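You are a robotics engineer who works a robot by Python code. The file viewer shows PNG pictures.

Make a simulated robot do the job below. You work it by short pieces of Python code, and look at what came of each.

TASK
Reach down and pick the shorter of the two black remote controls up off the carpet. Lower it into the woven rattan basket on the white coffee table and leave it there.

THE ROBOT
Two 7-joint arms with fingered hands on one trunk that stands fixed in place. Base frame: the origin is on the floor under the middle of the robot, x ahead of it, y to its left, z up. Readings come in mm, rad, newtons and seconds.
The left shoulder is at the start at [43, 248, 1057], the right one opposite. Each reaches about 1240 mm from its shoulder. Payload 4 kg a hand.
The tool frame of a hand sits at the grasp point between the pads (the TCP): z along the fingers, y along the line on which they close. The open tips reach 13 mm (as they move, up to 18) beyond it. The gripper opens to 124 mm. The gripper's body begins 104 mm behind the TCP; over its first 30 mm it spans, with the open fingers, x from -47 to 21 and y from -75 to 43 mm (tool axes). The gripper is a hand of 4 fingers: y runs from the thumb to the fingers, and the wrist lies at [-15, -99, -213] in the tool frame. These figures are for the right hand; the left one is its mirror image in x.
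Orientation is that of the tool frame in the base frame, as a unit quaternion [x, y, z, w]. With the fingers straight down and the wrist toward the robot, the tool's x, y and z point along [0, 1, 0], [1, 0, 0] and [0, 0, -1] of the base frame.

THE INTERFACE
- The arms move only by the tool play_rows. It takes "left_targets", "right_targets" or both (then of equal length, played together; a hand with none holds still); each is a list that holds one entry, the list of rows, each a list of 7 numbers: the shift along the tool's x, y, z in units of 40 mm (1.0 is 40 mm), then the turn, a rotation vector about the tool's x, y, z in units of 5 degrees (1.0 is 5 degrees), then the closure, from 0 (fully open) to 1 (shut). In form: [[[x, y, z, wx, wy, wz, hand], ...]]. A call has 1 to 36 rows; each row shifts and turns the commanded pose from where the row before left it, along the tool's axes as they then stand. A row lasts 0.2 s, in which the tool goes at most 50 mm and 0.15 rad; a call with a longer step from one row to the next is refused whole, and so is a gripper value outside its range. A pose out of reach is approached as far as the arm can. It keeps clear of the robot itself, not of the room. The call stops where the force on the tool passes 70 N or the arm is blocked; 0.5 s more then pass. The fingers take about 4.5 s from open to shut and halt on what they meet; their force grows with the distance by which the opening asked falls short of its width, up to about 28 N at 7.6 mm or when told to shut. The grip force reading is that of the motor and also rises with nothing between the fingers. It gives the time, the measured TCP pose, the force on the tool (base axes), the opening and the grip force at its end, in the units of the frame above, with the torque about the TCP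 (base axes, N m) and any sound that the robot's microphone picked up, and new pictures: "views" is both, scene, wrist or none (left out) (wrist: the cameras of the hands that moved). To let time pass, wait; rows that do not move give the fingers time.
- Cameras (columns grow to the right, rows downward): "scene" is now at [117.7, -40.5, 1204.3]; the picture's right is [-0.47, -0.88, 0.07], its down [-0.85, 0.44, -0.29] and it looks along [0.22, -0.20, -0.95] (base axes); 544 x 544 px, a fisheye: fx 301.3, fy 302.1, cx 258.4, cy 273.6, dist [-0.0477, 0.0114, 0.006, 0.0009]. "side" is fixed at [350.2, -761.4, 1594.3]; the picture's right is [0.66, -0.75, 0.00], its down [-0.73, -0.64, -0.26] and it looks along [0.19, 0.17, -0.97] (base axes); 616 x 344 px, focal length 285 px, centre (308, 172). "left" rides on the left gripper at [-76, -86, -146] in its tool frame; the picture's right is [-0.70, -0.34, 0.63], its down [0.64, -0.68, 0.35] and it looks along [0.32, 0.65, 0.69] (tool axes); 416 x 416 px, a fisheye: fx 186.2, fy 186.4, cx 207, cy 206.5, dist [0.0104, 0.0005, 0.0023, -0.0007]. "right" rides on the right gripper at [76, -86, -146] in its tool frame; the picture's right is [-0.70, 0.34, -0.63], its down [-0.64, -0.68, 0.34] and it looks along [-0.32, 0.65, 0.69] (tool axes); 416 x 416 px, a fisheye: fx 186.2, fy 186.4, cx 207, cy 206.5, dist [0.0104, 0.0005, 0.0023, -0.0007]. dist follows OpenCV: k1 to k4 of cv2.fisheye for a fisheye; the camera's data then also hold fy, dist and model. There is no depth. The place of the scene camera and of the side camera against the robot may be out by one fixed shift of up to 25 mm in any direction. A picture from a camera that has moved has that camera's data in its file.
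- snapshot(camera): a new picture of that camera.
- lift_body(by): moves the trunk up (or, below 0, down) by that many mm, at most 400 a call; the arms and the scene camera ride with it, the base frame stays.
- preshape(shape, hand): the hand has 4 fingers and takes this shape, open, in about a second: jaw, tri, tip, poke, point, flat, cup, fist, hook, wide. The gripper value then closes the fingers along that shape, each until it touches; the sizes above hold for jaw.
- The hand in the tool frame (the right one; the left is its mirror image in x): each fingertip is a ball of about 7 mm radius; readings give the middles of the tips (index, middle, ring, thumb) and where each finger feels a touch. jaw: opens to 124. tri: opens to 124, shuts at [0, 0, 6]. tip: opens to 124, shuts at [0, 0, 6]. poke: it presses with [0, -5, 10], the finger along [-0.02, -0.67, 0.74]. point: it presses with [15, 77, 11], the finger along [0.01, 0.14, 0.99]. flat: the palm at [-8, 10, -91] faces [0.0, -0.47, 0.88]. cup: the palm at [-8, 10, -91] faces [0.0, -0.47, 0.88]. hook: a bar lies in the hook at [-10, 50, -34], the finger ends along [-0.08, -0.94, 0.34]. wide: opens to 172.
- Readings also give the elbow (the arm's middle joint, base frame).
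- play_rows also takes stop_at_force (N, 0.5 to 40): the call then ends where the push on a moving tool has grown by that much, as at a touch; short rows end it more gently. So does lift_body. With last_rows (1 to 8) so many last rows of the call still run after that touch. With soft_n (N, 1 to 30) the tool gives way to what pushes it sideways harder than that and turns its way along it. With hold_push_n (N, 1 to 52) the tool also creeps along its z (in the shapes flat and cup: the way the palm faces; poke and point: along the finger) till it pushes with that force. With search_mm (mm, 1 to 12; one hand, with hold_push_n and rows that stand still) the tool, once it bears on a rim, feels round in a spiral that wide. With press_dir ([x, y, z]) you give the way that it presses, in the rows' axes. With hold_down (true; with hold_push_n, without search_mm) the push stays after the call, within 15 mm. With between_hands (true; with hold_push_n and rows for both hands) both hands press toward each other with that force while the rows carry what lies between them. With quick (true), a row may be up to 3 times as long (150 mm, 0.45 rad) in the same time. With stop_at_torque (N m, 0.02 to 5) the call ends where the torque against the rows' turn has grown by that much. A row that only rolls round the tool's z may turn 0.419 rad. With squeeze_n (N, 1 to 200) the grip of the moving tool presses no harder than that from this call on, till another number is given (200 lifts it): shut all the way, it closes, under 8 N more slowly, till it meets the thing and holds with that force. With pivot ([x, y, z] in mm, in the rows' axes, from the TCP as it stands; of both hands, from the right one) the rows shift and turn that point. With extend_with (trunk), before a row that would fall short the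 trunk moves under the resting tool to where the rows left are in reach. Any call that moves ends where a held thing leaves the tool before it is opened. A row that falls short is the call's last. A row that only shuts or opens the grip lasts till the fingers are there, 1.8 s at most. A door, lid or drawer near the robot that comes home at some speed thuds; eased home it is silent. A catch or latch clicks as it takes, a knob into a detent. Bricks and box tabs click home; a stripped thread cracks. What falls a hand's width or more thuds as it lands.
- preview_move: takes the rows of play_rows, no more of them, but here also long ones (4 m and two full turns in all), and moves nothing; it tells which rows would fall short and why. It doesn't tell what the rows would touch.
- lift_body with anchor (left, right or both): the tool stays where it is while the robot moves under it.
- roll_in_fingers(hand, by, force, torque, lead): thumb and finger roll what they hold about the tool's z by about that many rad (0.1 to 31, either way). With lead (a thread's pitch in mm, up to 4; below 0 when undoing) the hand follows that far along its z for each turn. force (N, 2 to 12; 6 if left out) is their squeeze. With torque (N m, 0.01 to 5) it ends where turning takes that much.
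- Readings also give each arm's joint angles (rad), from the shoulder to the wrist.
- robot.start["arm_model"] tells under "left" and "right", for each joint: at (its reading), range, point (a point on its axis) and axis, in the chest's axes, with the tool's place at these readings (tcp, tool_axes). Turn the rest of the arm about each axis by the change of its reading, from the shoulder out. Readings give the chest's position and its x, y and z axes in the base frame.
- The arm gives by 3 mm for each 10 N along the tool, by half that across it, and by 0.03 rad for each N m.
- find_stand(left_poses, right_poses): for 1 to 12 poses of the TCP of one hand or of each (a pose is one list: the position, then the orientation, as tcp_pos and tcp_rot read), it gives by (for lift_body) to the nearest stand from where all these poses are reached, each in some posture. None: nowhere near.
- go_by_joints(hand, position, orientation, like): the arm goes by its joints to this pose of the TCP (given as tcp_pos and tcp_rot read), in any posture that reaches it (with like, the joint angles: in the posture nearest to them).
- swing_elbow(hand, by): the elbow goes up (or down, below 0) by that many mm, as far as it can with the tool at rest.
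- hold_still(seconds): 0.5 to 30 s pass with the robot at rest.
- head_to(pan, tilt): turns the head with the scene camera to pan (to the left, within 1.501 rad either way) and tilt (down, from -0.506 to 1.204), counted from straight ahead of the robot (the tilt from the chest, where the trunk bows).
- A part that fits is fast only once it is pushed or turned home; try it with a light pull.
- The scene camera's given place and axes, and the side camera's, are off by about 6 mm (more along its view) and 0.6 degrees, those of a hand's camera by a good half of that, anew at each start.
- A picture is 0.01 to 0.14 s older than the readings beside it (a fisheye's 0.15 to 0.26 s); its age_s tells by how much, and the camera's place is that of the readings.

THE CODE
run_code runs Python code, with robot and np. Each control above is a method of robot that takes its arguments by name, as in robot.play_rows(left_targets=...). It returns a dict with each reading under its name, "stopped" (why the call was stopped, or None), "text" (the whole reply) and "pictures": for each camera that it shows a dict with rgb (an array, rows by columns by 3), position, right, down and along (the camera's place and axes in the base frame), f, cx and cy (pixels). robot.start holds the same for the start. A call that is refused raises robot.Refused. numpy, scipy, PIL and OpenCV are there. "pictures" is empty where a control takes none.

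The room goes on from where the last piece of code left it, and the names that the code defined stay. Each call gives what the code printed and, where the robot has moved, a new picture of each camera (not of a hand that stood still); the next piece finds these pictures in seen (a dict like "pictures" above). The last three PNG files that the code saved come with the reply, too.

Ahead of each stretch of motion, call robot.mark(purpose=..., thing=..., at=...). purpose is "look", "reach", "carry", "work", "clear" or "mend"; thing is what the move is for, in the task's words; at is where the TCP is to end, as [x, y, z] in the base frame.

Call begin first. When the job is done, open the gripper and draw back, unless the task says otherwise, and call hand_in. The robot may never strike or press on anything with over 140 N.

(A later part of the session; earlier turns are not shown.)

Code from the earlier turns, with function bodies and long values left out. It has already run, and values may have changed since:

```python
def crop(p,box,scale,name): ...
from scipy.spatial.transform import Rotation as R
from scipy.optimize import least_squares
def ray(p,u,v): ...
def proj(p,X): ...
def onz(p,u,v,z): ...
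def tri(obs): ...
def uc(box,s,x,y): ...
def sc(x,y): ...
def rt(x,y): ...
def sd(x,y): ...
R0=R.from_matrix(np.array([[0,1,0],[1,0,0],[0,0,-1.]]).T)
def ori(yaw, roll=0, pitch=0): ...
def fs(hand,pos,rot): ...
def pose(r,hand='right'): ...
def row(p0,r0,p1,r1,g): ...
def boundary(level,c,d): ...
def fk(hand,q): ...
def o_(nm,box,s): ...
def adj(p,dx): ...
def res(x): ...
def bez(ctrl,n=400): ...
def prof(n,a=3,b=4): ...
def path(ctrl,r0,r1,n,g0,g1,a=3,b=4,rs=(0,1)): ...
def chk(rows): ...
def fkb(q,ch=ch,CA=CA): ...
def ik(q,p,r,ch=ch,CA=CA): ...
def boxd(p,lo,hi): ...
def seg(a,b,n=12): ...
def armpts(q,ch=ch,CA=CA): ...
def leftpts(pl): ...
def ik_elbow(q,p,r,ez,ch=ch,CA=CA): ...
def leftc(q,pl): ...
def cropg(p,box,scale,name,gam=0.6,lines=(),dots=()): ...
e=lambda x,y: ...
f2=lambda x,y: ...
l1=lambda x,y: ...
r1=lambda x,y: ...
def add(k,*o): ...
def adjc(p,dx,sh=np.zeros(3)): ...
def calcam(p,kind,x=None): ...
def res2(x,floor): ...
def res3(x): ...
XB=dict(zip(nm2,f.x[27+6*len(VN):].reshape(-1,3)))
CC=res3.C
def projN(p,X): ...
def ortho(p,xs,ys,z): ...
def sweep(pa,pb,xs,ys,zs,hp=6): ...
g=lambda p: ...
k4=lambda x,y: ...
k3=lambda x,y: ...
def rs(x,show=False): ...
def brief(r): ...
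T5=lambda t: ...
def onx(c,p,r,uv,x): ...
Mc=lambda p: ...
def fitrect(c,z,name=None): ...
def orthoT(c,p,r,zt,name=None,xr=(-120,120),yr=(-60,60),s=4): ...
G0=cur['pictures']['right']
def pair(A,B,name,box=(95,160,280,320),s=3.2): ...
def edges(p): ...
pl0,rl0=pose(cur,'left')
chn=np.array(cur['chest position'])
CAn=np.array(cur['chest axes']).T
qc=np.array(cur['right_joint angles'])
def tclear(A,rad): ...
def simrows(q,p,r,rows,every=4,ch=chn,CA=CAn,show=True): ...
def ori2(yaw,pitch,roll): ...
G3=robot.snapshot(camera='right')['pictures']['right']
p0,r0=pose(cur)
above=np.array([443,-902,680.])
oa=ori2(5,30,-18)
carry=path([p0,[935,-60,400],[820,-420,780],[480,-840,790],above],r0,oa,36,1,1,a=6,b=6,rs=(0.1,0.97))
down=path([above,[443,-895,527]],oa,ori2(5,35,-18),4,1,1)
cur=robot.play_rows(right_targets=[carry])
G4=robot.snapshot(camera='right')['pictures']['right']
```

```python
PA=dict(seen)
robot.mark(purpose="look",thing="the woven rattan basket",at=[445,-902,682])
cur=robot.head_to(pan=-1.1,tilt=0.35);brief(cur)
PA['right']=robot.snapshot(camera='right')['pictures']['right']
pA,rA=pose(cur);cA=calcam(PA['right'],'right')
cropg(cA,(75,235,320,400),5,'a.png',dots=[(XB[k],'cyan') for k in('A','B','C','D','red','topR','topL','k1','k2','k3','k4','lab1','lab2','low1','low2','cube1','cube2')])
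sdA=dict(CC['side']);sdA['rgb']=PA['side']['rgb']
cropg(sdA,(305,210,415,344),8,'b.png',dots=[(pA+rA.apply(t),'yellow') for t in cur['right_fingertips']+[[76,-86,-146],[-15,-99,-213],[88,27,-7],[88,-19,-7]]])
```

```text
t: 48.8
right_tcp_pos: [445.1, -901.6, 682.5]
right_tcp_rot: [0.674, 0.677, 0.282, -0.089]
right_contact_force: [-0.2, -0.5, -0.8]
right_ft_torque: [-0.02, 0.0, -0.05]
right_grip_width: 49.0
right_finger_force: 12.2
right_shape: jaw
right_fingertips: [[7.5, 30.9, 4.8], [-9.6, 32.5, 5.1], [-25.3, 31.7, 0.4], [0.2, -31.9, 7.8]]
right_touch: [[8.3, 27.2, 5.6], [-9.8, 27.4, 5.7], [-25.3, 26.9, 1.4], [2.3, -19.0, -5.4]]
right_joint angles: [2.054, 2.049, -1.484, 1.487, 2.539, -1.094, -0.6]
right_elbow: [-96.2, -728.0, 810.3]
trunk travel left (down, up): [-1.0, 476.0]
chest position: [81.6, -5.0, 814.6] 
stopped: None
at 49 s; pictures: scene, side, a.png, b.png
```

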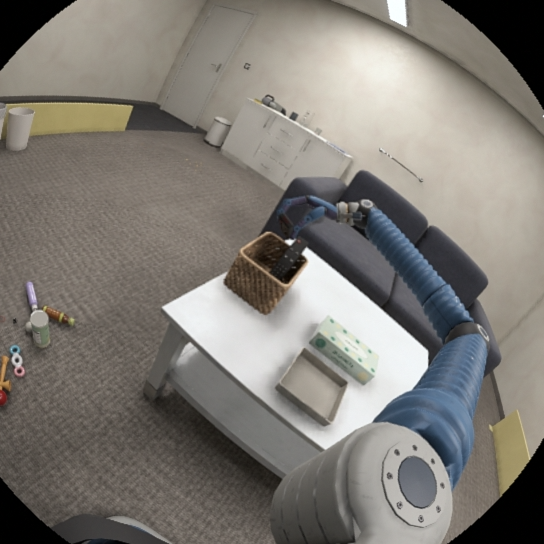

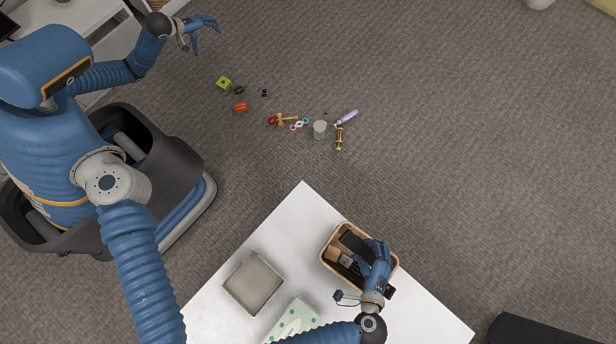

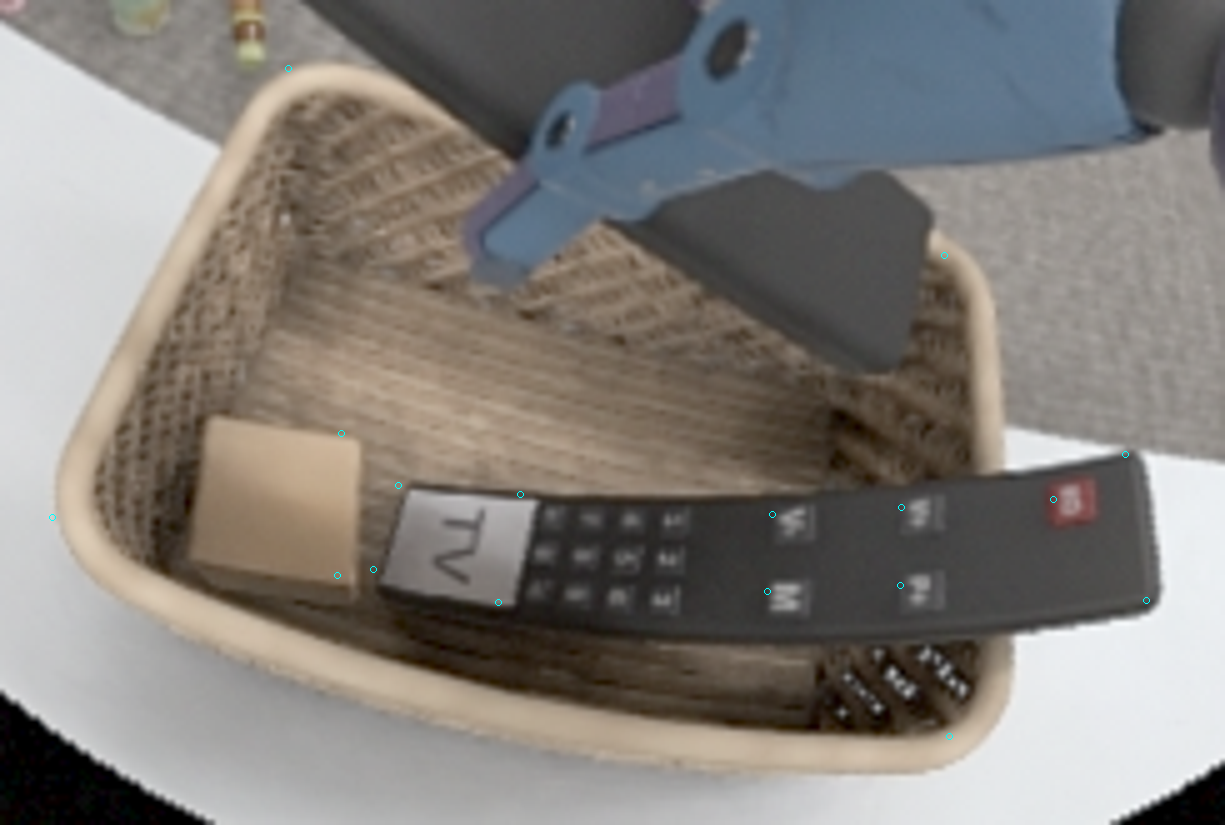

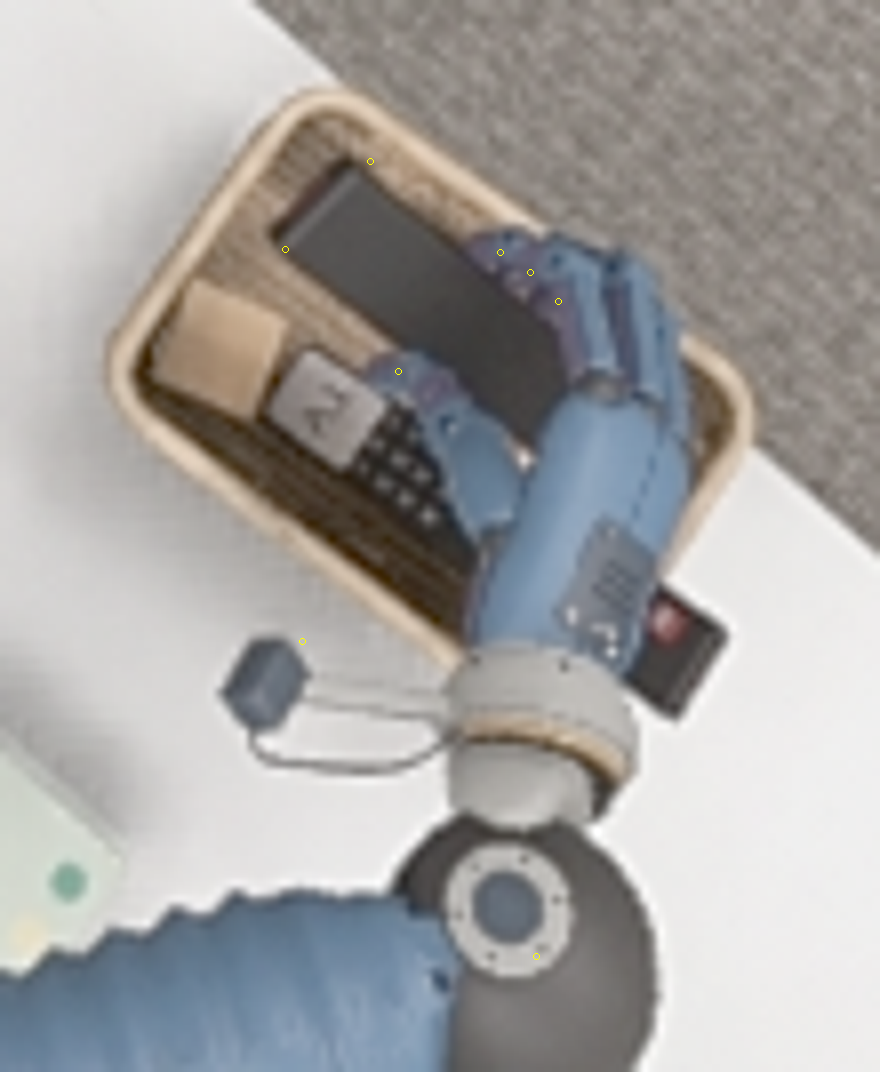

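```python
PA['scene']=seen['scene']
hA=lambda x,y:uc((75,235),5,x,y);sA=lambda x,y:uc((305,210),8,x,y)
keys={'red':hA(1071,502),'k1':hA(919,514),'k2':hA(919,590),'k3':hA(792,521),'k4':hA(786,597),'lab1':hA(537,501),'lab2':hA(514,607)}
f=least_squares(lambda s:np.concatenate([proj(cA,XB[k]+s)-v for k,v in keys.items()]),np.zeros(3));SH=f.x;print('shift',SH,f.fun)
def shifted(c,rgb=None):
    q=dict(c);q['position']=c['position']+SH
    if rgb is not None:q['rgb']=rgb
    return q
sdS=shifted(CC['side']);rtS=shifted(CC['right']);scS=shifted(CC['scene'])
# rim: rounded rectangle fitted to centre-line pixels
rimpx=[(cA,[hA(*q) for q in [(330,77),(275,95),(240,145),(190,240),(130,350),(85,450),(78,505),(110,560),(200,620),(350,680),(500,718),(700,748),(880,755),(950,745),(990,700),(985,420),(982,310),(965,268),(420,112),(385,90)]]),
(sdS,[uc((305,205),8,*q) for q in [(322,137),(280,170),(200,275),(130,380),(118,415),(150,465),(300,580),(480,725),(545,755),(590,725),(700,545),(745,450),(710,405),(550,290),(400,175)]]),
(scS,[uc((360,100),8,*q) for q in [(245,252),(350,202),(450,165),(495,158),(570,222),(718,410),(610,480),(500,533),(400,440),(300,330)]])]
def bframe(x): return np.array([x[0],x[1],0]),R.from_euler('z',x[2],degrees=True)
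def rr_res(x):
    o,r=bframe(x);out=[]
    for (c,px),w in zip(rimpx,(1,2,2)):
        Q=r.inv().apply(np.array([onz(c,*u,x[6]) for u in px])-o)[:,:2];q=np.abs(Q)-(x[3:5]-x[5])
        out+=list((np.linalg.norm(np.maximum(q,0),axis=1)+np.minimum(q.max(1),0)-x[5])/w)
    return out
f=least_squares(rr_res,[427,-930,5,82,116,18,576]);BX=f.x;print('rim',BX,np.abs(f.fun).max())
BO,BR=bframe(BX);tob=lambda X:BR.inv().apply(np.array(X)-BO);frb=lambda X:BO+BR.apply(X)
s0=lambda x,y:(sdS,*uc((305,205),8,x,y));r0_=lambda x,y:(rtS,*uc((115,315),7,x,y))
for k,o in {'cube1':[(cA,*hA(360,437)),s0(288,360),r0_(316,388)],'cube2':[(cA,*hA(355,582)),s0(252,460),r0_(308,488)],'cube3':[(cA,*hA(209,417)),s0(197,320)],
 'low1':[(cA,*hA(412,490)),s0(310,390),r0_(320,370)],'low2':[(cA,*hA(381,588)),s0(270,455),r0_(313,452)],'lab1':[(cA,*hA(537,501)),s0(388,442),r0_(440,415)],
 'floorB':[(cA,*hA(832,392)),r0_(622,283)],'topR':[(cA,*hA(1142,452)),s0(730,675),r0_(866,503)]}.items():
    X,e_=tri(o);print(k,tob(X),e_)
for z in (452,458,464): print(z,'floor edge',[tob(onz(cA,*hA(*q),z))[:2].round().tolist() for q in [(300,258),(832,392),(620,343),(245,385),(815,690)]])
for k in('red','k1','k3'): print(k,tob(XB[k]+SH))
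scA=calcam(PA['scene'],'scene')
cropg(scA,(220,180,400,320),7,'a.png',dots=[(pA+rA.apply(t),'yellow') for t in cur['right_fingertips']+[[76,-86,-146],[-15,-99,-213],[88,27,-7],[88,-19,-7]]]+[(XB[k]+SH,'cyan') for k in('A','B','C','D','red')])
```

```text
shift [-0.4 -5.4  0.1] [ 0.   0.2  0.1 -0.3 -0.  -0.1 -0.2 -0.2 -0.  -0.  -0.2 -0.   0.3  0.5]
rim [ 424.5 -929.8    4.6   83.6  117.9   25.7  576.4] 3.1762400355630014
cube1 [ -7.1  62.1 513.5] [0.8, 0.5, 1.3]
cube2 [-52.7  49.9 512.1] [0.3, 0.1, 0.4]
cube3 [-18.  106.8 516.6] [1.2, 1.2]
low1 [ -9.4  42.3 478.4] [0.3, 0.4, 0.2]
low2 [-46.   41.5 490. ] [2.8, 0.6, 2.8]
lab1 [ -9.8   3.7 512.2] [0.4, 0.5, 0.2]
floorB [  64.  -101.5  479.7] [5.6, 5.6]
topR [  -7.  -143.2  614.2] [1.3, 1.3, 0.6]
452 floor edge [[78.0, 116.0], [82.0, -118.0], [84.0, -22.0], [16.0, 116.0], [-51.0, -118.0]]
458 floor edge [[75.0, 114.0], [79.0, -116.0], [81.0, -21.0], [14.0, 114.0], [-52.0, -115.0]]
464 floor edge [[72.0, 113.0], [76.0, -113.0], [78.0, -20.0], [12.0, 113.0], [-53.0, -113.0]]
red [ -19.4 -121.4  608.7]
k1 [-16.7 -88.8 585.6]
k3 [-16.4 -60.5 564.3]
at 49 s; pictures: a.png
```

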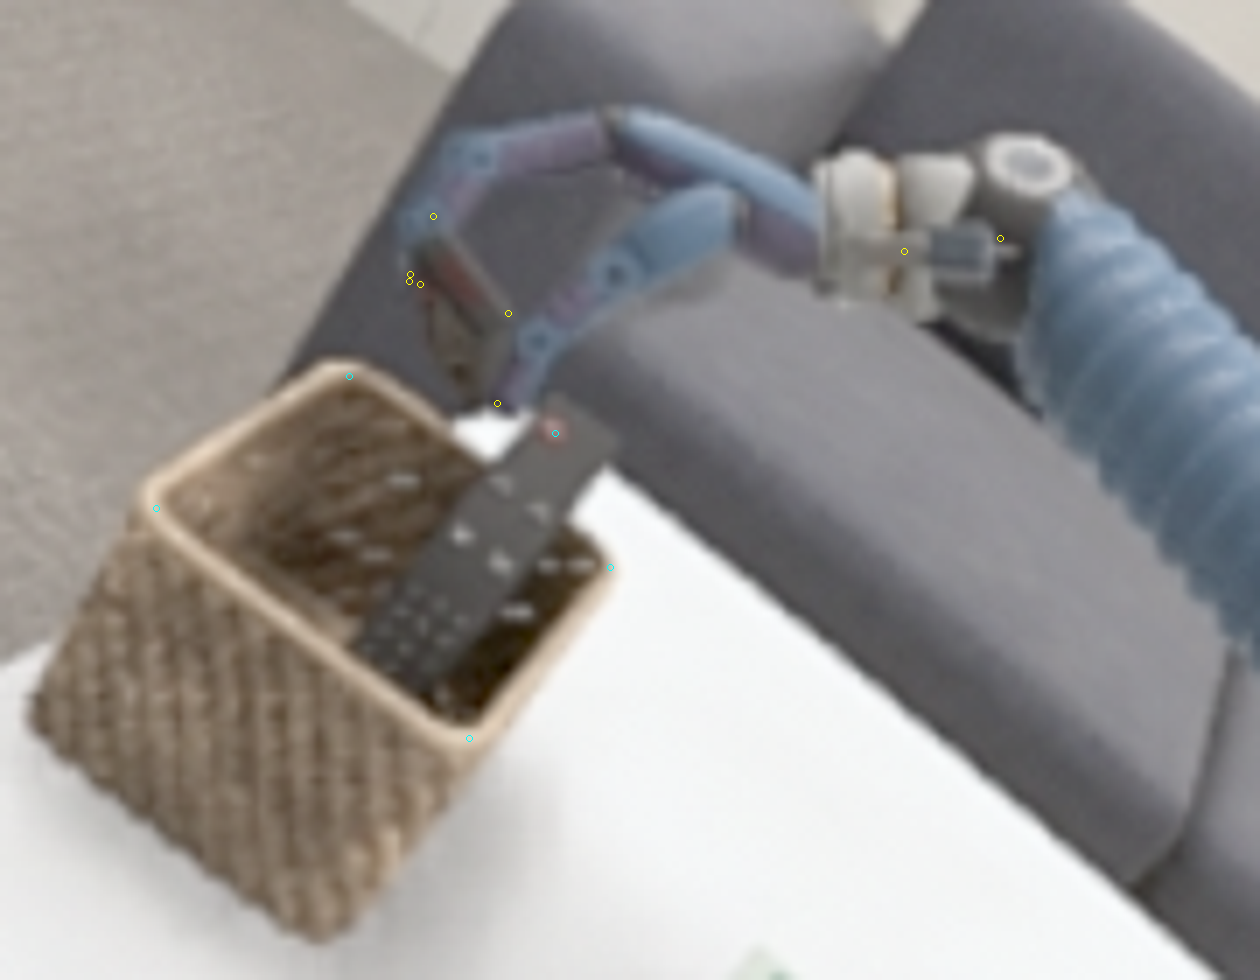

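```python
sP=lambda x,y:uc((220,180),7,x,y)
for nm,q,x in [('DIP out',(402,215),-9),('tip out',(398,262),-9),('PIP out',(440,150),-12),('PIP top',(470,128),-12),('PIP hub',(481,158),21),('MCP top',(620,106),-10),('MCP',(610,128),20),('ring top',(835,152),-15),('ring bot',(830,298),-15),('ring2 bot',(925,320),-15),('palm bot',(790,280),0),('th tip',(508,415),0),('th IP',(539,342),12),('th IP out',(560,360),3),('th MCP',(617,273),15),('th MCP out',(640,296),3),('th base out',(730,247),3),('wrist bot',(990,340),-15),('arm bot',(1020,370),-15)]:
    print(nm,onx(scA,pA,rA,sP(*q),x).round())
print('hubs',[ (rA.inv().apply(tri([(scA,*sP(*a_)),(cA,*b_)])[0]-pA)).round().tolist() for a_,b_ in [((539,342),hA(559,130)),((617,273),hA(730,48)),((481,158),uc((95,160),3.2,1020-592,68))]])
sdH=dict(sdA);f=least_squares(lambda s:np.concatenate([proj(sdA,pA+rA.apply(t)+[*s,0])-sA(*q) for t,q in [([88,27,-7],(360,168)),([88,-19,-7],(281,256))]]),np.zeros(2));print('side offset',f.x)
sdH['position']=sdA['position']-[*f.x,0]
for nm,q,z in [('PIP mid',(628,250),735),('PIP idx',(565,230),740),('PIP ring',(668,300),725),('palm edge',(690,470),745),('ring L',(447,700),790),('ring R',(640,740),790)]:
    X=onz(sdH,*sA(*q),z);print(nm,rA.inv().apply(X-pA).round(),(tob(X)-tob(pA)).round())
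print('tcp in basket frame',tob(pA))
```

```text
DIP out [-9. 57. -9.]
tip out [-9. 42.  4.]
PIP out [-12.  71. -40.]
PIP top [-12.  71. -56.]
PIP hub [ 21.  50. -46.]
MCP top [ -10.   41. -113.]
MCP [ 20.  30. -96.]
ring top [ -15.  -28. -177.]
ring bot [ -15.  -76. -135.]
ring2 bot [ -15. -108. -163.]
palm bot [   0.  -62. -122.]
th tip [  0. -38.   7.]
th IP [ 12. -23. -20.]
th IP out [  3. -33. -23.]
th MCP [ 15. -20. -62.]
th MCP out [  3. -31. -66.]
th base out [   3.  -37. -109.]
wrist bot [ -15. -131. -181.]
arm bot [ -15. -149. -184.]
hubs [[12.0, -23.0, -20.0], [17.0, -20.0, -61.0], [21.0, 50.0, -46.0]]
side offset [-3.6  0.6]
PIP mid [  2.  72. -39.] [ 57. -28.  52.]
PIP idx [ 25.  62. -35.] [49. -4. 58.]
PIP ring [-23.  68. -44.] [ 52. -51.  42.]
palm edge [-42.  32. -91.] [  4. -85.  62.]
ring L [  14.  -70. -144.] [-110.  -46.  108.]
ring R [ -36.  -36. -164.] [ -83. -105.  108.]
tcp in basket frame [ 22.8  26.5 682.5]
at 49 s; pictures: none, as the robot has not moved
```

```python
from scipy.optimize import minimize
def chain(L,n=4):
    L=np.array(L,float);return np.vstack([a+(b-a)*np.linspace(0,1,n)[:,None] for a,b in zip(L[:-1],L[1:])])
def handS(op=0):
    H={'idx':chain([(8,31+op,5,8),(10,42+op*.7,-17,9),(12,50+op*.45,-46,11),(12,30,-96,12)]),'mid':chain([(-9,32+op,5,8),(-9,48+op*.7,-13,9),(-10,61+op*.45,-45,11),(-10,33,-98,12)]),
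    'rng':chain([(-25,32+op,1,8),(-28,46+op*.7,-18,9),(-31,57+op*.45,-48,11),(-33,30,-96,12)]),'thumb':chain([(0,-32-op,8,8),(2,-23-op*.8,-20,11),(4,-20-op*.5,-61,13),(3,-18-op*.2,-90,19),(0,-22,-115,15)]),
    'palm':np.vstack([chain([(x,30,-96,14),(x,-10,-120,14),(x,-50,-132,13)]) for x in(-33,-12,8)]),'cuff':np.array([(-15,-55,-158,34),(-15,-72,-178,30),(-15,-99,-213,48),(82,-98,-160,22)],float)}
    return H
def sdbox(P_,c,Rm,h):
    q=np.abs((P_-c)@Rm)-h;return np.linalg.norm(np.maximum(q,0),axis=1)+np.minimum(q.max(1),0)
ang=np.arctan2(614-480,185);LRm=np.array([[1,0,0],[0,-np.cos(ang),np.sin(ang)],[0,np.sin(ang),np.cos(ang)]]).T;LRc=np.array([-29,-50,547])-LRm[:,2]*9
CRm=R.from_euler('z',14.5,degrees=True).as_matrix()
def env(P_):
    q=np.abs(P_[:,:2])-(BX[3:5]-BX[5]);d2=np.linalg.norm(np.maximum(q,0),axis=1)+np.minimum(q.max(1),0)-BX[5]
    return {'wall':np.hypot(d2,np.maximum(P_[:,2]-576.4,0))-6,'long':sdbox(P_,LRc,LRm,np.array([23,116,11])),'cube':sdbox(P_,np.array([-35.3,78.3,489]),CRm,np.array([23.5,23.5,25]))}
RB=np.array([[x,y,z] for x in np.linspace(-98,87,20) for y in(-18,26) for z in(-6,11.5)])
def clear(pb,rb,op=4):
    out={}
    for k,H in handS(op).items():
        for e_,d in env(pb+rb.apply(H[:,:3])).items(): out[k+'-'+e_]=(d-H[:,3]).min()
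    Q=pb+rb.apply(RB);E=env(Q);out['R-long']=E['long'].min();out['R-cube']=E['cube'].min();out['R-far']=77.6-Q[:,0].max()
    return out,Q,E['wall'].min()
def place(u0,yaw,pitch,roll,gap=3):
    rb=ori2(yaw,pitch,roll);Q=rb.apply(RB);return np.array([u0,111.9-gap-Q[:,1].max(),464-Q[:,2].min()]),rb
for pitch in (20,25,30,33,36,40):
    best=min((minimize(lambda x:-min(clear(*place(x[0],x[1],pitch,x[2]))[0].values()),x0,method='Nelder-Mead',options={'maxfev':250,'initial_simplex':np.vstack([x0,x0+4*np.eye(3)])}) for x0 in (np.array([18,0,-20.]),np.array([24,-5,-26.]))),key=lambda r:r.fun)
    pb,rb=place(best.x[0],best.x[1],pitch,best.x[2]);o,Q,w=clear(pb,rb)
    print(pitch,best.x,pb,'top',Q[:,2].max().round(),'wall',round(w,1),{k:round(float(v),1) for k,v in o.items() if v<14})
```

```text
20 [ 30.9 -12.1 -24.2] [ 30.9  20.5 514.3] top 559.0 wall 1.7 {'idx-wall': 4.7, 'mid-wall': 1.8, 'rng-wall': 9.6, 'thumb-long': 2.4, 'palm-wall': 1.8, 'cuff-wall': 8.0, 'R-long': 9.7, 'R-far': 1.8}
25 [ 26.4 -11.2 -22.4] [ 26.4  21.9 521.3] top 572.0 wall 3.0 {'idx-wall': 8.9, 'mid-wall': 5.2, 'rng-wall': 12.6, 'thumb-long': 5.2, 'palm-wall': 5.2, 'cuff-wall': 13.2, 'R-long': 5.2, 'R-far': 7.9}
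30 [ 19.4  -0.  -22.3] [ 19.4  24.8 528.1] top 585.0 wall 3.0 {'mid-wall': 6.5, 'rng-wall': 10.9, 'thumb-long': 10.0, 'palm-wall': 6.5, 'cuff-wall': 13.3, 'R-long': 6.5}
33 [ 17.6   3.2 -22.6] [ 17.6  27.2 532.1] top 592.0 wall 3.0 {'mid-wall': 6.5, 'rng-wall': 9.7, 'thumb-cube': 14.0, 'palm-wall': 6.5, 'cuff-wall': 12.4, 'R-long': 6.5}
36 [ 13.3  11.5 -24. ] [ 13.3  32.  536. ] top 600.0 wall 3.0 {'mid-wall': 7.0, 'rng-wall': 7.0, 'thumb-cube': 11.5, 'palm-wall': 7.9, 'cuff-wall': 9.4, 'R-long': 7.0}
40 [ 13.3  11.5 -24.3] [ 13.3  34.6 540.7] top 609.0 wall 5.1 {'mid-wall': 6.7, 'rng-wall': 6.7, 'thumb-cube': 10.1, 'palm-wall': 6.7, 'palm-long': 13.0, 'cuff-wall': 7.7, 'R-long': 6.9}
at 49 s; pictures: none, as the robot has not moved
```

```python
oP=BR*ori2(0,30,-22)
m1=frb([21.5,23,590])
rows=path([pA,m1],rA,oP,10,1,1,a=3,b=4,rs=(0,0.7))
pv=robot.preview_move(right_targets=[rows+path([m1,frb([19.4,24.8,515])],oP,oP,3,1,1)])['text'];print(chk(rows),pv)
assert pv.startswith('every')
robot.mark(purpose="carry",thing="the shorter black remote control",at=frb([19.4,24.8,528]).round().tolist())
cur=robot.play_rows(right_targets=[rows]);brief(cur)
```

```text
(10, np.float64(14.242213431828558), np.float64(0.017669552345476125)) every row is in reach
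right fingertips at the last pose, as now bent (base frame): [[473.0, -899.0, 524.0], [475.0, -914.0, 515.0], [475.0, -929.0, 511.0], [415.0, -897.0, 498.0]]
t: 51.3
right_tcp_pos: [443.7, -904.6, 589.6]
right_tcp_rot: [0.68, 0.664, 0.307, -0.062]
right_contact_force: [0.1, 0.4, -1.0]
right_ft_torque: [-0.01, 0.0, 0.03]
right_grip_width: 48.6
right_finger_force: 11.5
right_shape: jaw
right_fingertips: [[7.5, 30.9, 4.8], [-9.5, 32.0, 4.5], [-25.3, 31.7, 0.4], [1.5, -32.0, 7.3]]
right_touch: [[8.0, 26.8, 4.8], [-9.2, 26.9, 5.1], [-25.2, 27.1, 1.2], [1.9, -19.3, -4.9]]
right_joint angles: [2.307, 2.084, -1.768, 1.503, 2.506, -0.997, -0.698]
right_elbow: [-107.2, -717.5, 746.1]
right joints allow a turn about the tool's z of: [3.84, -1.571]
trunk travel left (down, up): [-1.0, 476.0]
chest position: [81.4, -4.9, 815.1] 
stopped: None
at 51 s; pictures: scene, right, side
```

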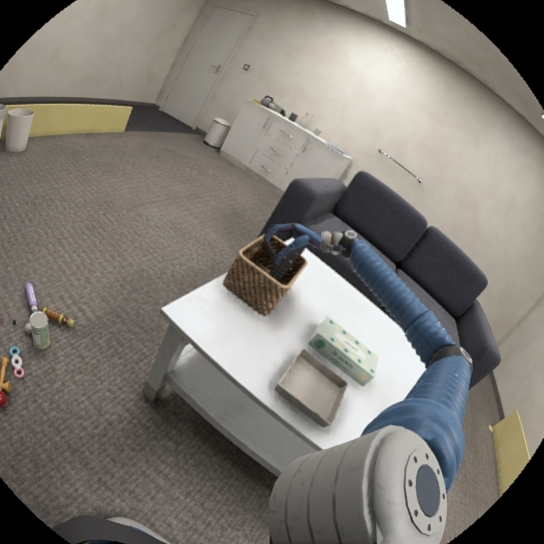

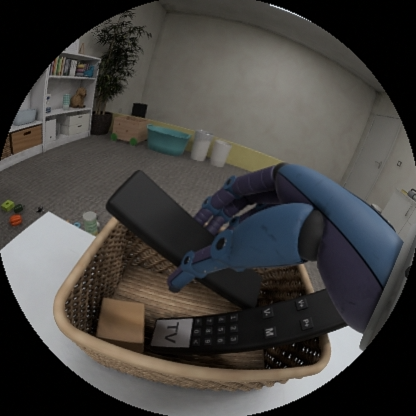

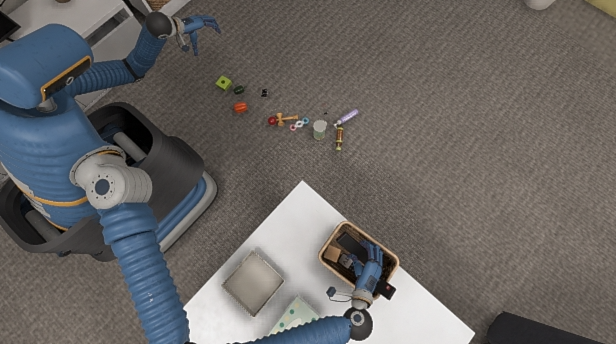

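```python
PB=dict(seen);pB,rB=pose(cur);cB=calcam(PB['right'],'right');scB=calcam(PB['scene'],'scene')
def rimline(off=0,z=576.4):
    L=[]
    for k,(sx,sy) in enumerate([(1,1),(-1,1),(-1,-1),(1,-1)]):
        for t in np.linspace(k*90,k*90+90,5): L.append(frb([sx*(BX[3]-BX[5])+(BX[5]+off)*np.cos(np.radians(t)),sy*(BX[4]-BX[5])+(BX[5]+off)*np.sin(np.radians(t)),z]))
    return L+L[:1]
def rembox(p,r): return [([p+r.apply([x,y,z]) for x,y in[(-99,-19),(88,-19),(88,27),(-99,27),(-99,-19)]],'orange') for z in(-7,12)]
cropg(cB,(45,160,385,400),3.6,'a.png',lines=[(rimline(),'lime'),(rimline(-6,464),'red')]+rembox(pB,rB),dots=[(XB[k]+SH,'cyan') for k in('k1','k2','k3','k4','lab1','lab2','low1','cube1','cube2')])
HS=np.vstack(list(handS().values()))
cropg(scB,(215,205,375,325),7,'b.png',lines=[(rimline(),'lime')],dots=[(pB+rB.apply(t[:3]),'yellow') for t in np.vstack([handS()[k] for k in('mid','thumb','cuff')])])
sdB=dict(sdH);sdB['rgb']=PB['side']['rgb']
cropg(sdB,(305,210,415,344),7,'c.png',lines=[(rimline(),'lime')]+rembox(pB,rB))
print(tob(pB),np.degrees((oP.inv()*rB).as_rotvec()))
```

```text
[ 21.2  23.6 589.6] [ 0.1 -0.1  0. ]
at 51 s; pictures: a.png, b.png, c.png
```

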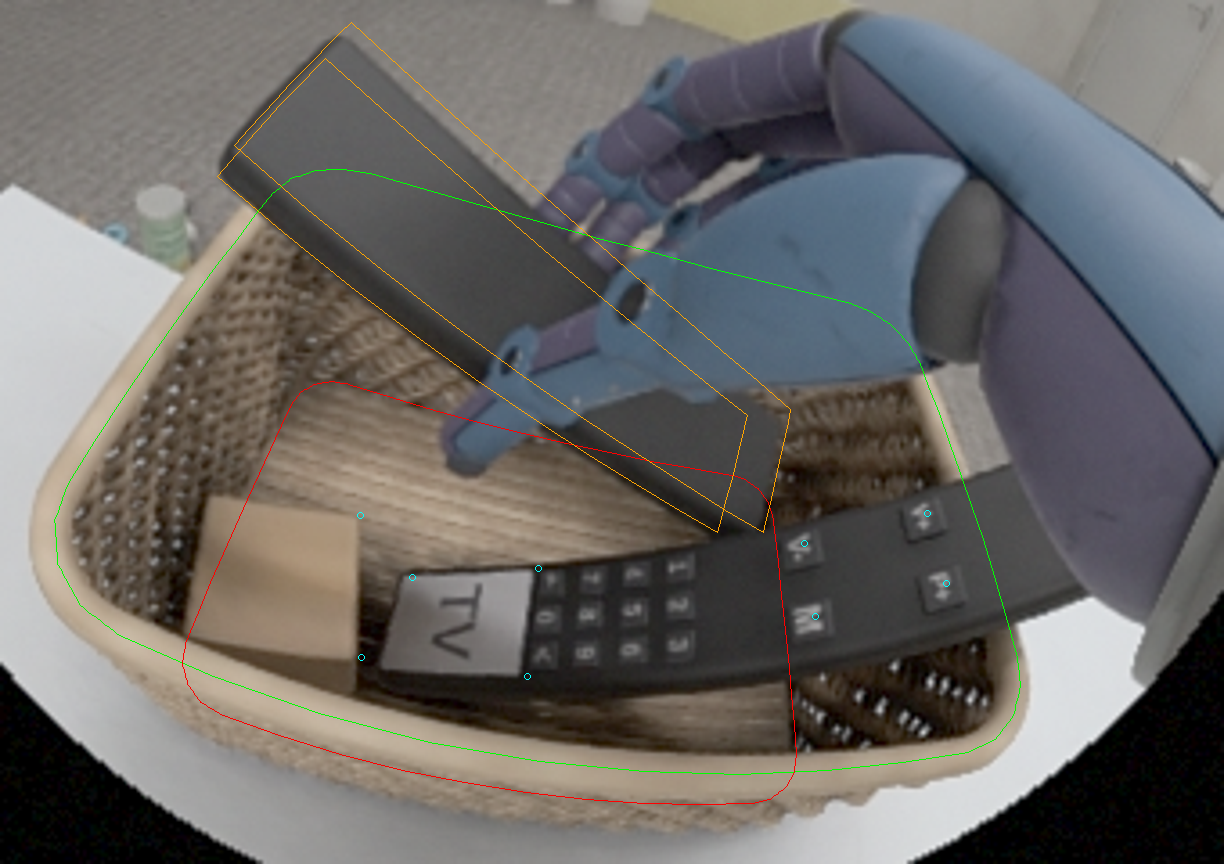

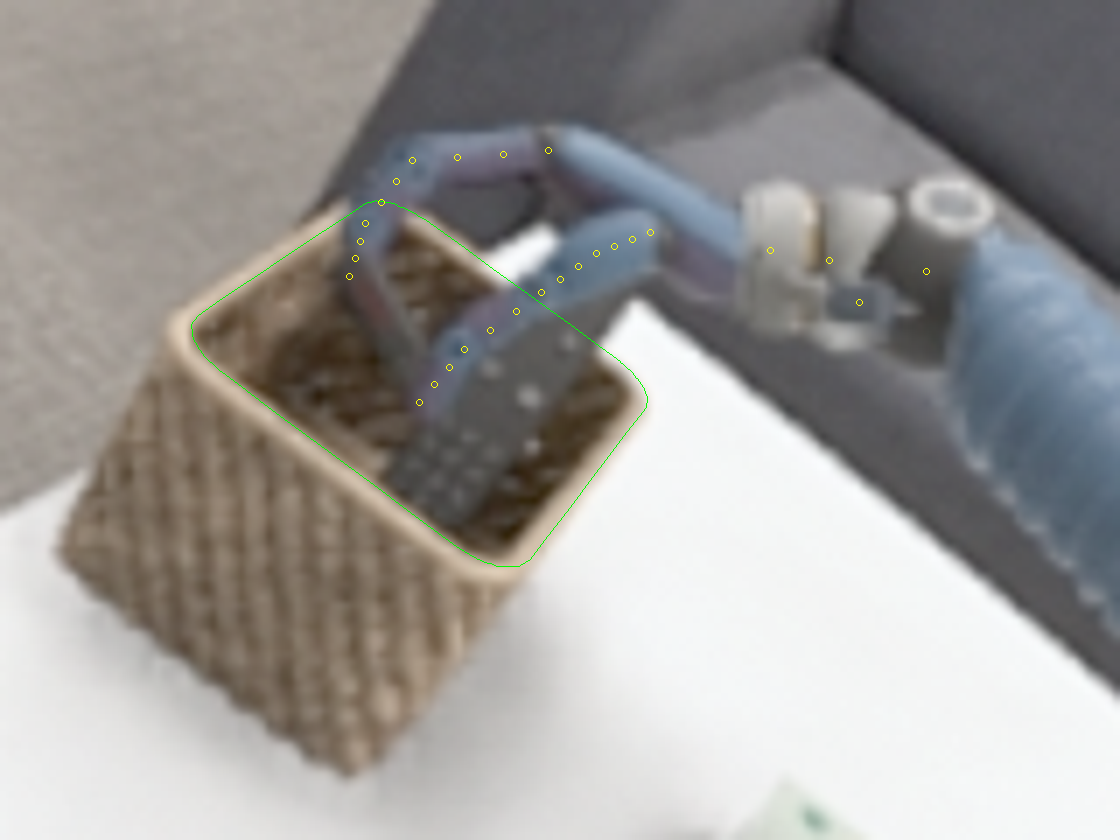

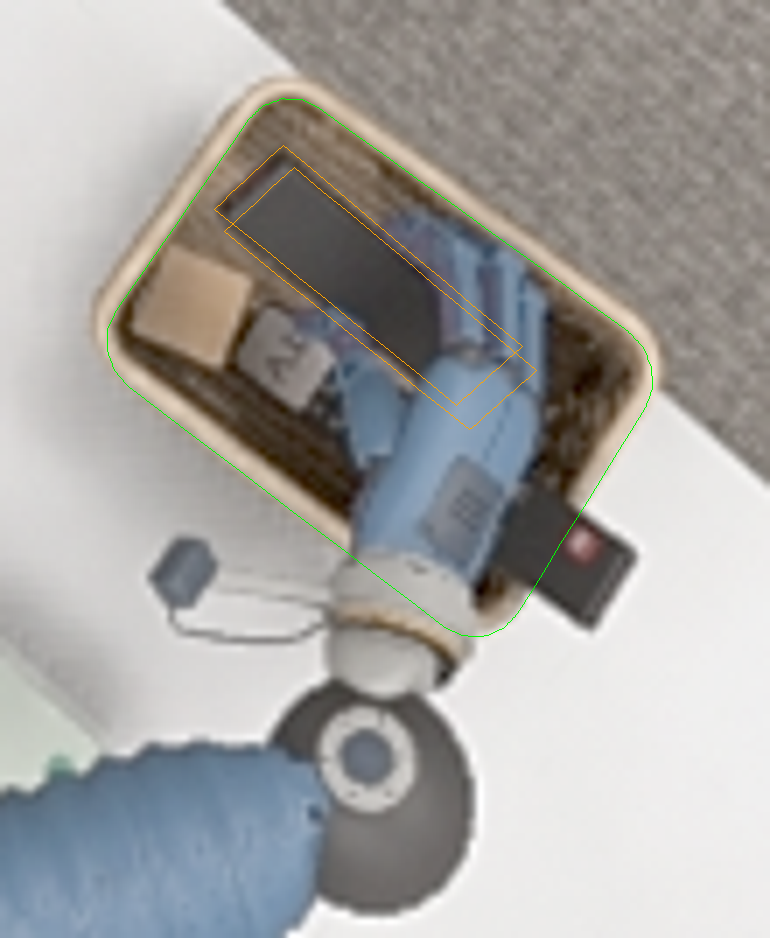

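```python
m2=frb([21.5,25,526])
rows=path([pB,m2],rB,rB,19,1,1,a=1,b=10)+[[0,0,0,0,0,0,1]]*3
print(chk(rows))
robot.mark(purpose="carry",thing="the shorter black remote control",at=m2.round().tolist())
cur=robot.play_rows(right_targets=[rows],stop_at_force=1.5);brief(cur)
G5=robot.snapshot(camera='right')['pictures']['right'];pair(PB['right'],G5,'a.png');print(tob(pose(cur)[0]))
```

```text
(22, np.float64(4.712326349154786), np.float64(0.0))
t: 55.9
right_tcp_pos: [445.1, -905.7, 525.9]
right_tcp_rot: [0.68, 0.664, 0.306, -0.063]
right_contact_force: [0.3, -0.4, -0.5]
right_mean force: [0.01, 0.04, -0.67]
right_ft_torque: [-0.03, 0.01, -0.02]
right_grip_width: 49.2
right_finger_force: 11.6
right_shape: jaw
right_fingertips: [[7.5, 30.9, 4.8], [-10.2, 31.8, 5.1], [-25.2, 32.0, 1.2], [0.7, -32.3, 7.3]]
right_touch: [[7.7, 26.9, 4.4], [-9.6, 27.1, 5.0], [-25.9, 26.7, 0.9], [0.9, -19.2, -5.6]]
right_joint angles: [2.363, 2.079, -1.909, 1.477, 2.548, -0.955, -0.801]
right_elbow: [-102.5, -719.1, 730.3]
right joints allow a turn about the tool's z of: [4.014, -1.745]
trunk travel left (down, up): [-1.0, 476.0]
chest position: [81.4, -4.9, 815.1] 
stopped: None
[ 22.5  22.4 525.9]
at 56 s; pictures: scene, right, side, a.png
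```

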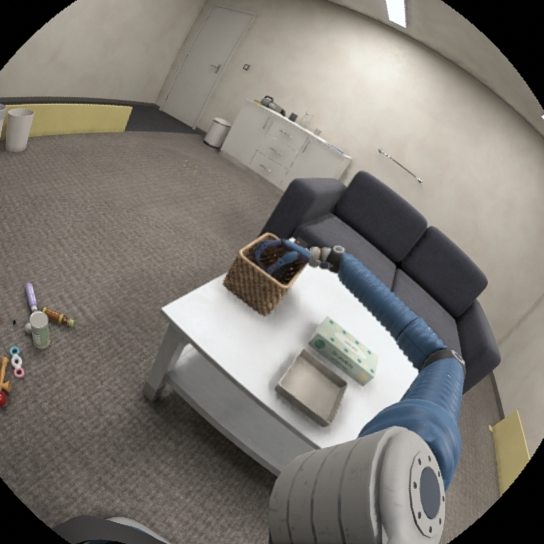

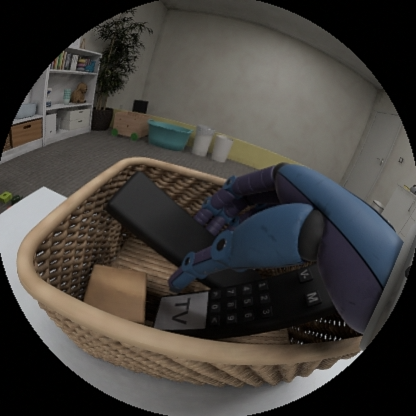

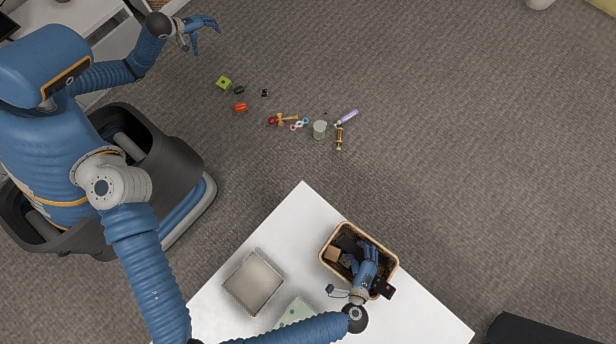

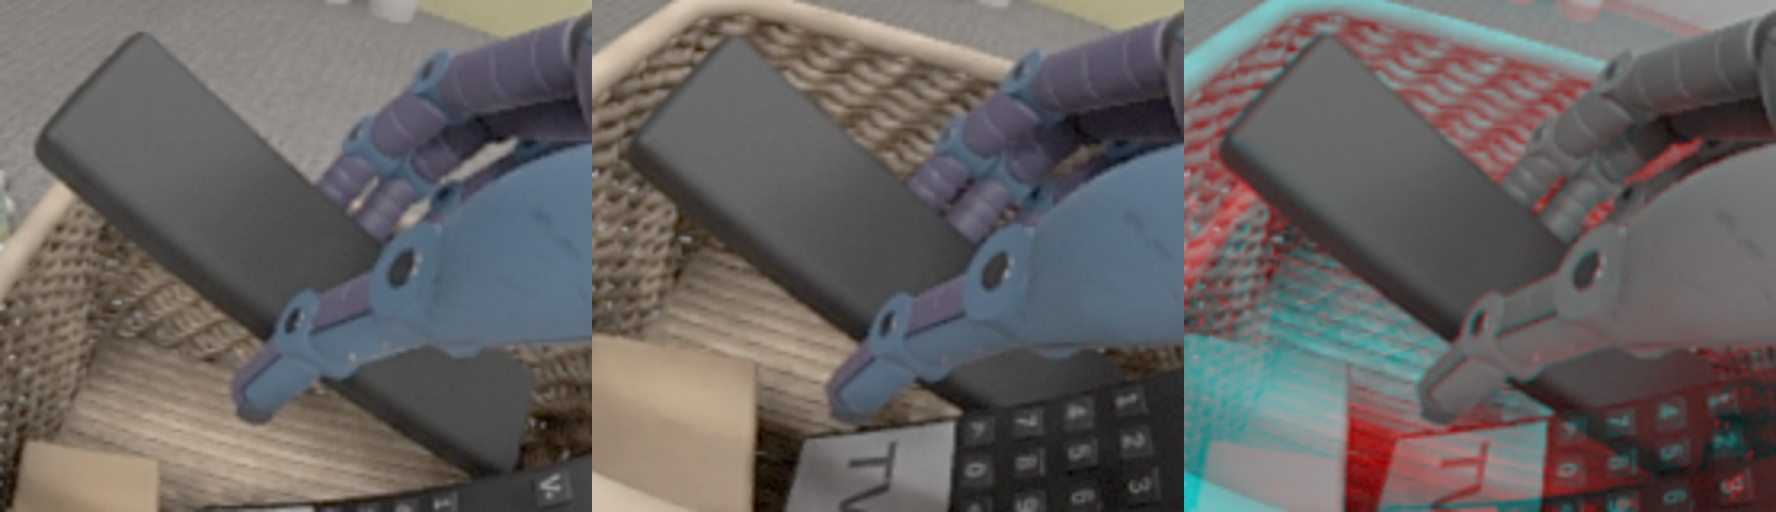

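```python
PC=dict(seen);pC,rC=pose(cur);cC=calcam(PC['right'],'right');scC=calcam(PC['scene'],'scene')
cropg(cC,(10,140,400,400),3.2,'a.png',lines=[(rimline(),'lime'),(rimline(-6,462),'red')]+rembox(pC,rC),dots=[(XB[k]+SH,'cyan') for k in('k3','k4','lab1','lab2','low1','cube1','cube2')])
cropg(scC,(215,215,365,325),7.5,'b.png')
cropg(PC['side'],(305,210,415,344),7,'c.png')
o,Q,w=clear(tob(pC),BR.inv()*rC,5);print({k:round(float(v),1) for k,v in o.items() if v<16},w,Q[:,2].min())
# basket floor height from the three hand views
xs=np.arange(440,480.);ys=np.arange(-880,-835.)
print(sweep(cA,cB,xs,ys,np.arange(445,480.,1),3),sweep(cB,cC,xs,ys,np.arange(445,480.,1),3),sweep(cA,cC,xs,ys,np.arange(445,480.,1),3))
```

```text
{'idx-wall': 10.2, 'mid-wall': 2.1, 'rng-wall': 6.9, 'thumb-long': 6.8, 'palm-wall': 6.6, 'cuff-wall': 11.7, 'R-long': 9.5} 5.455085631080113 461.93704811964403
(np.float64(458.0), np.float64(0.71)) (np.float64(471.0), np.float64(0.78)) (np.float64(464.0), np.float64(0.7))
at 56 s; pictures: a.png, b.png, c.png
```

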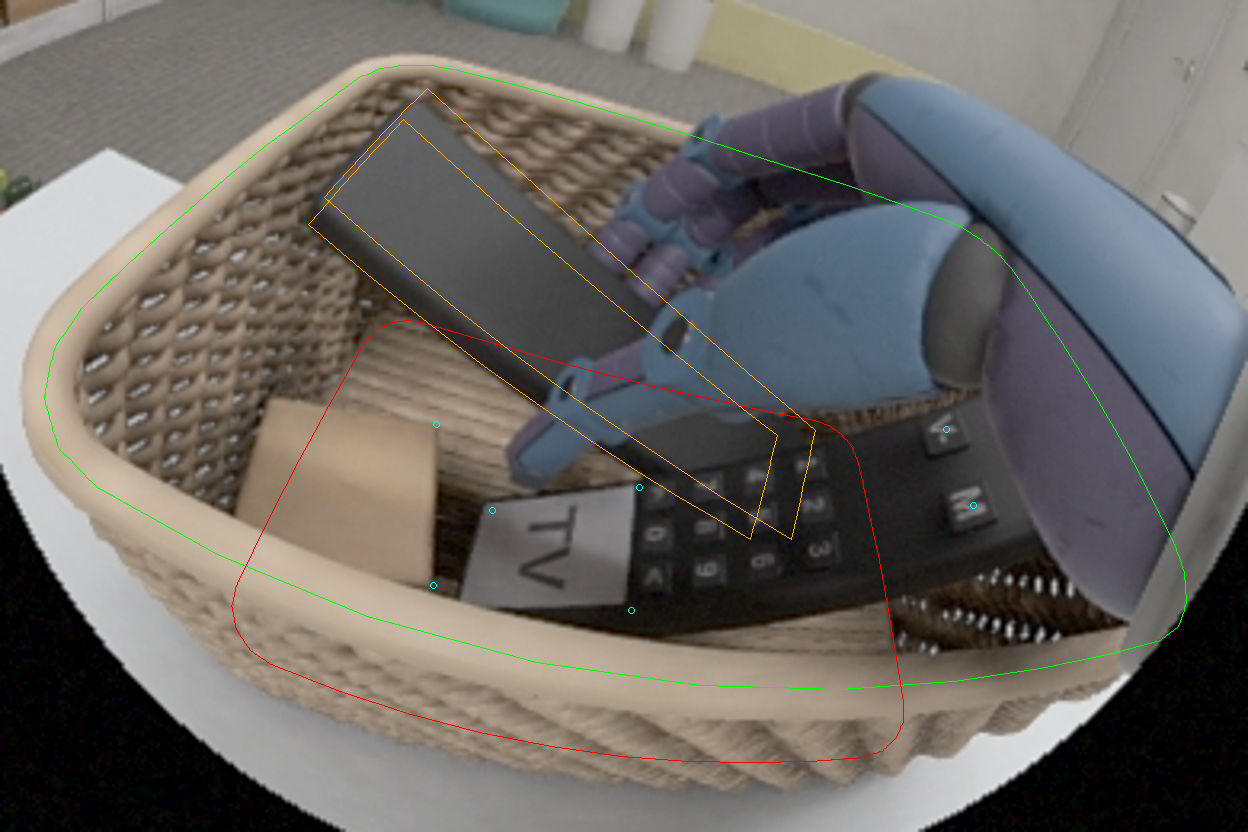

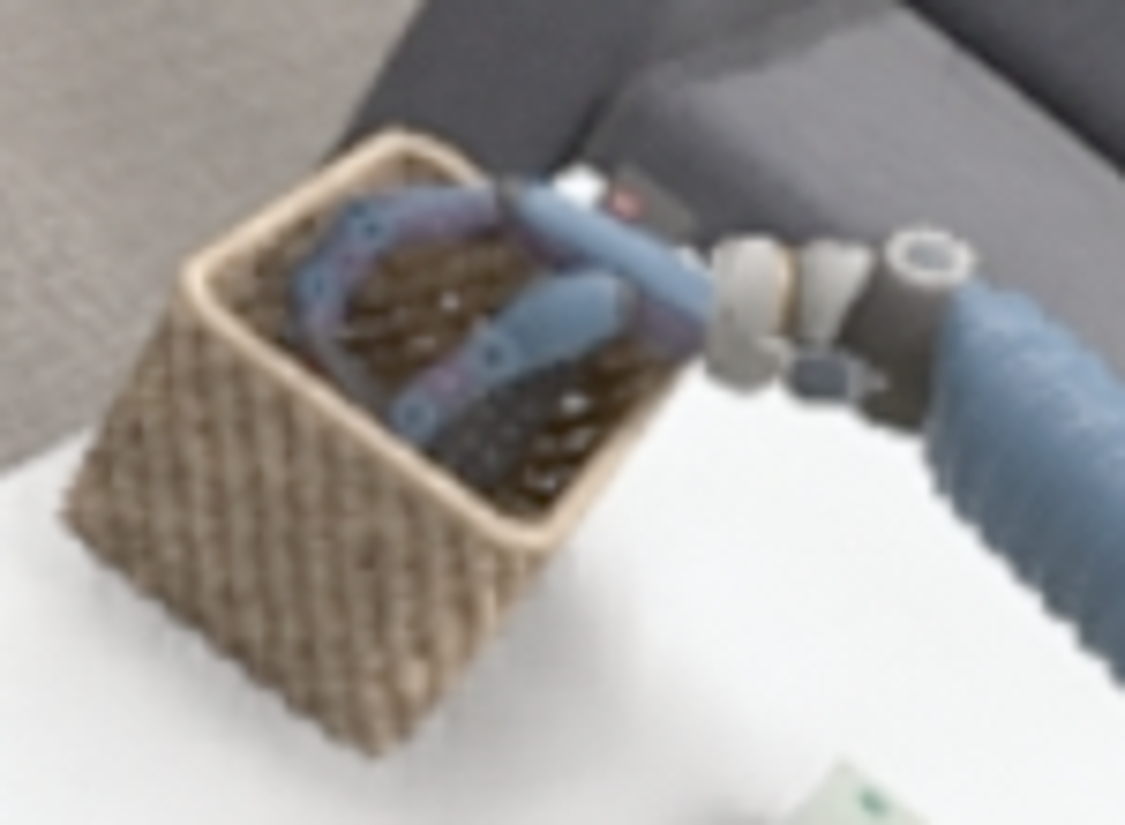

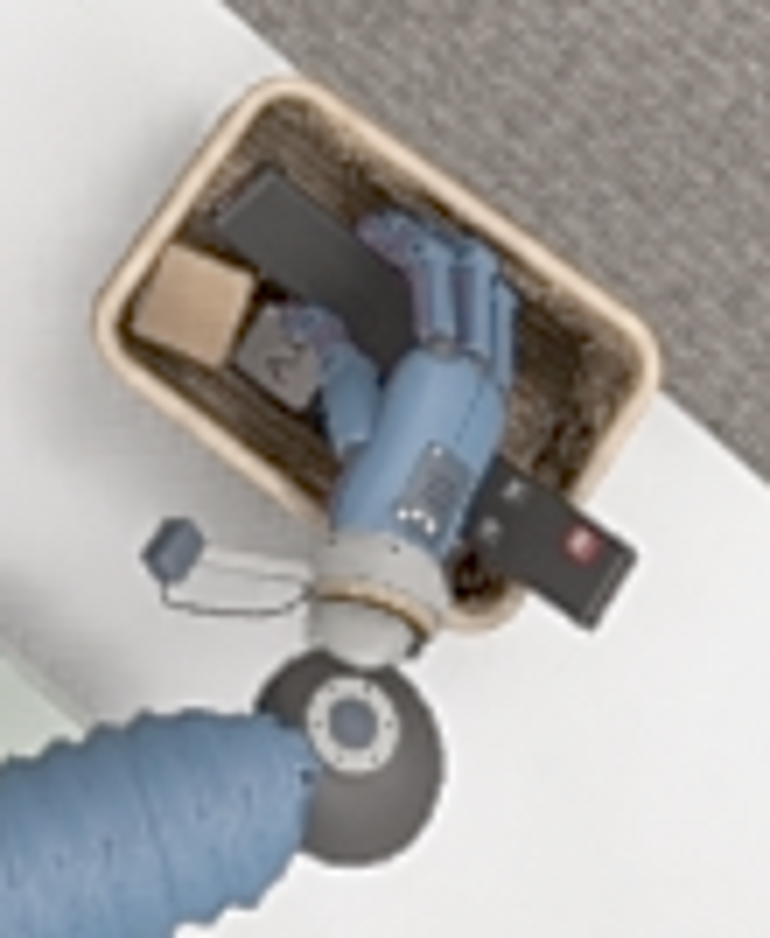

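```python
d=rC.inv().apply(BR.apply([0,3.5,-2.0]))/4/40
robot.mark(purpose="carry",thing="the shorter black remote control",at=(pC+[0,3.5,-2]).round().tolist())
cur=robot.play_rows(right_targets=[[[*d.tolist(),0,0,0,1]]*4+[[0,0,0,0,0,0,1]]*2],stop_at_force=1.5);brief(cur)
robot.mark(purpose="clear",thing="the shorter black remote control",at=[443,-903,700])
cur=robot.play_rows(right_targets=[[[0,0,0,0,0,0,0.53]]*3]);brief(cur)
G6=robot.snapshot(camera='right')['pictures']['right'];cropg(G6,(10,140,400,400),3.2,'a.png')
cropg(robot.snapshot(camera='side')['pictures']['side'],(305,210,415,344),7,'b.png')
```

```text
t: 57.3
right_tcp_pos: [445.2, -900.2, 524.4]
right_tcp_rot: [0.681, 0.662, 0.306, -0.061]
right_contact_force: [-0.4, 0.4, -0.8]
right_mean force: [-0.14, -0.49, -0.5]
right_ft_torque: [-0.02, 0.01, 0.02]
right_grip_width: 49.2
right_finger_force: 12.0
right_shape: jaw
right_fingertips: [[7.5, 30.9, 4.8], [-10.2, 31.8, 5.1], [-25.2, 32.0, 1.2], [0.7, -32.3, 7.3]]
right_touch: [[7.4, 27.1, 4.9], [-10.3, 27.6, 4.3], [-26.4, 27.5, 0.9], [0.5, -18.7, -5.0]]
right_joint angles: [2.361, 2.084, -1.913, 1.487, 2.546, -0.946, -0.801]
right_elbow: [-105.1, -717.6, 728.0]
right joints allow a turn about the tool's z of: [4.014, -1.92]
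trunk travel left (down, up): [-1.0, 476.0]
chest position: [81.3, -4.9, 815.1] 
stopped: None
t: 58.7
right_tcp_pos: [445.2, -900.3, 524.6]
right_tcp_rot: [0.68, 0.663, 0.307, -0.061]
right_contact_force: [0.1, 0.3, -0.1]
right_mean force: [0.07, 0.05, -0.03]
right_ft_torque: [-0.02, -0.02, -0.01]
right_grip_width: 58.6
right_finger_force: 0.1
right_shape: jaw
right_fingertips: [[7.7, 34.6, 5.6], [-9.9, 35.8, 4.6], [-26.1, 36.8, -0.2], [-0.5, -37.3, 6.0]]
right_joint angles: [2.363, 2.084, -1.913, 1.487, 2.546, -0.946, -0.801]
right_elbow: [-105.1, -717.6, 728.0]
right joints allow a turn about the tool's z of: [4.014, -1.92]
trunk travel left (down, up): [-1.0, 476.0]
chest position: [81.3, -4.8, 815.1] 
stopped: None
at 59 s; pictures: scene, right, side, a.png, b.png
```

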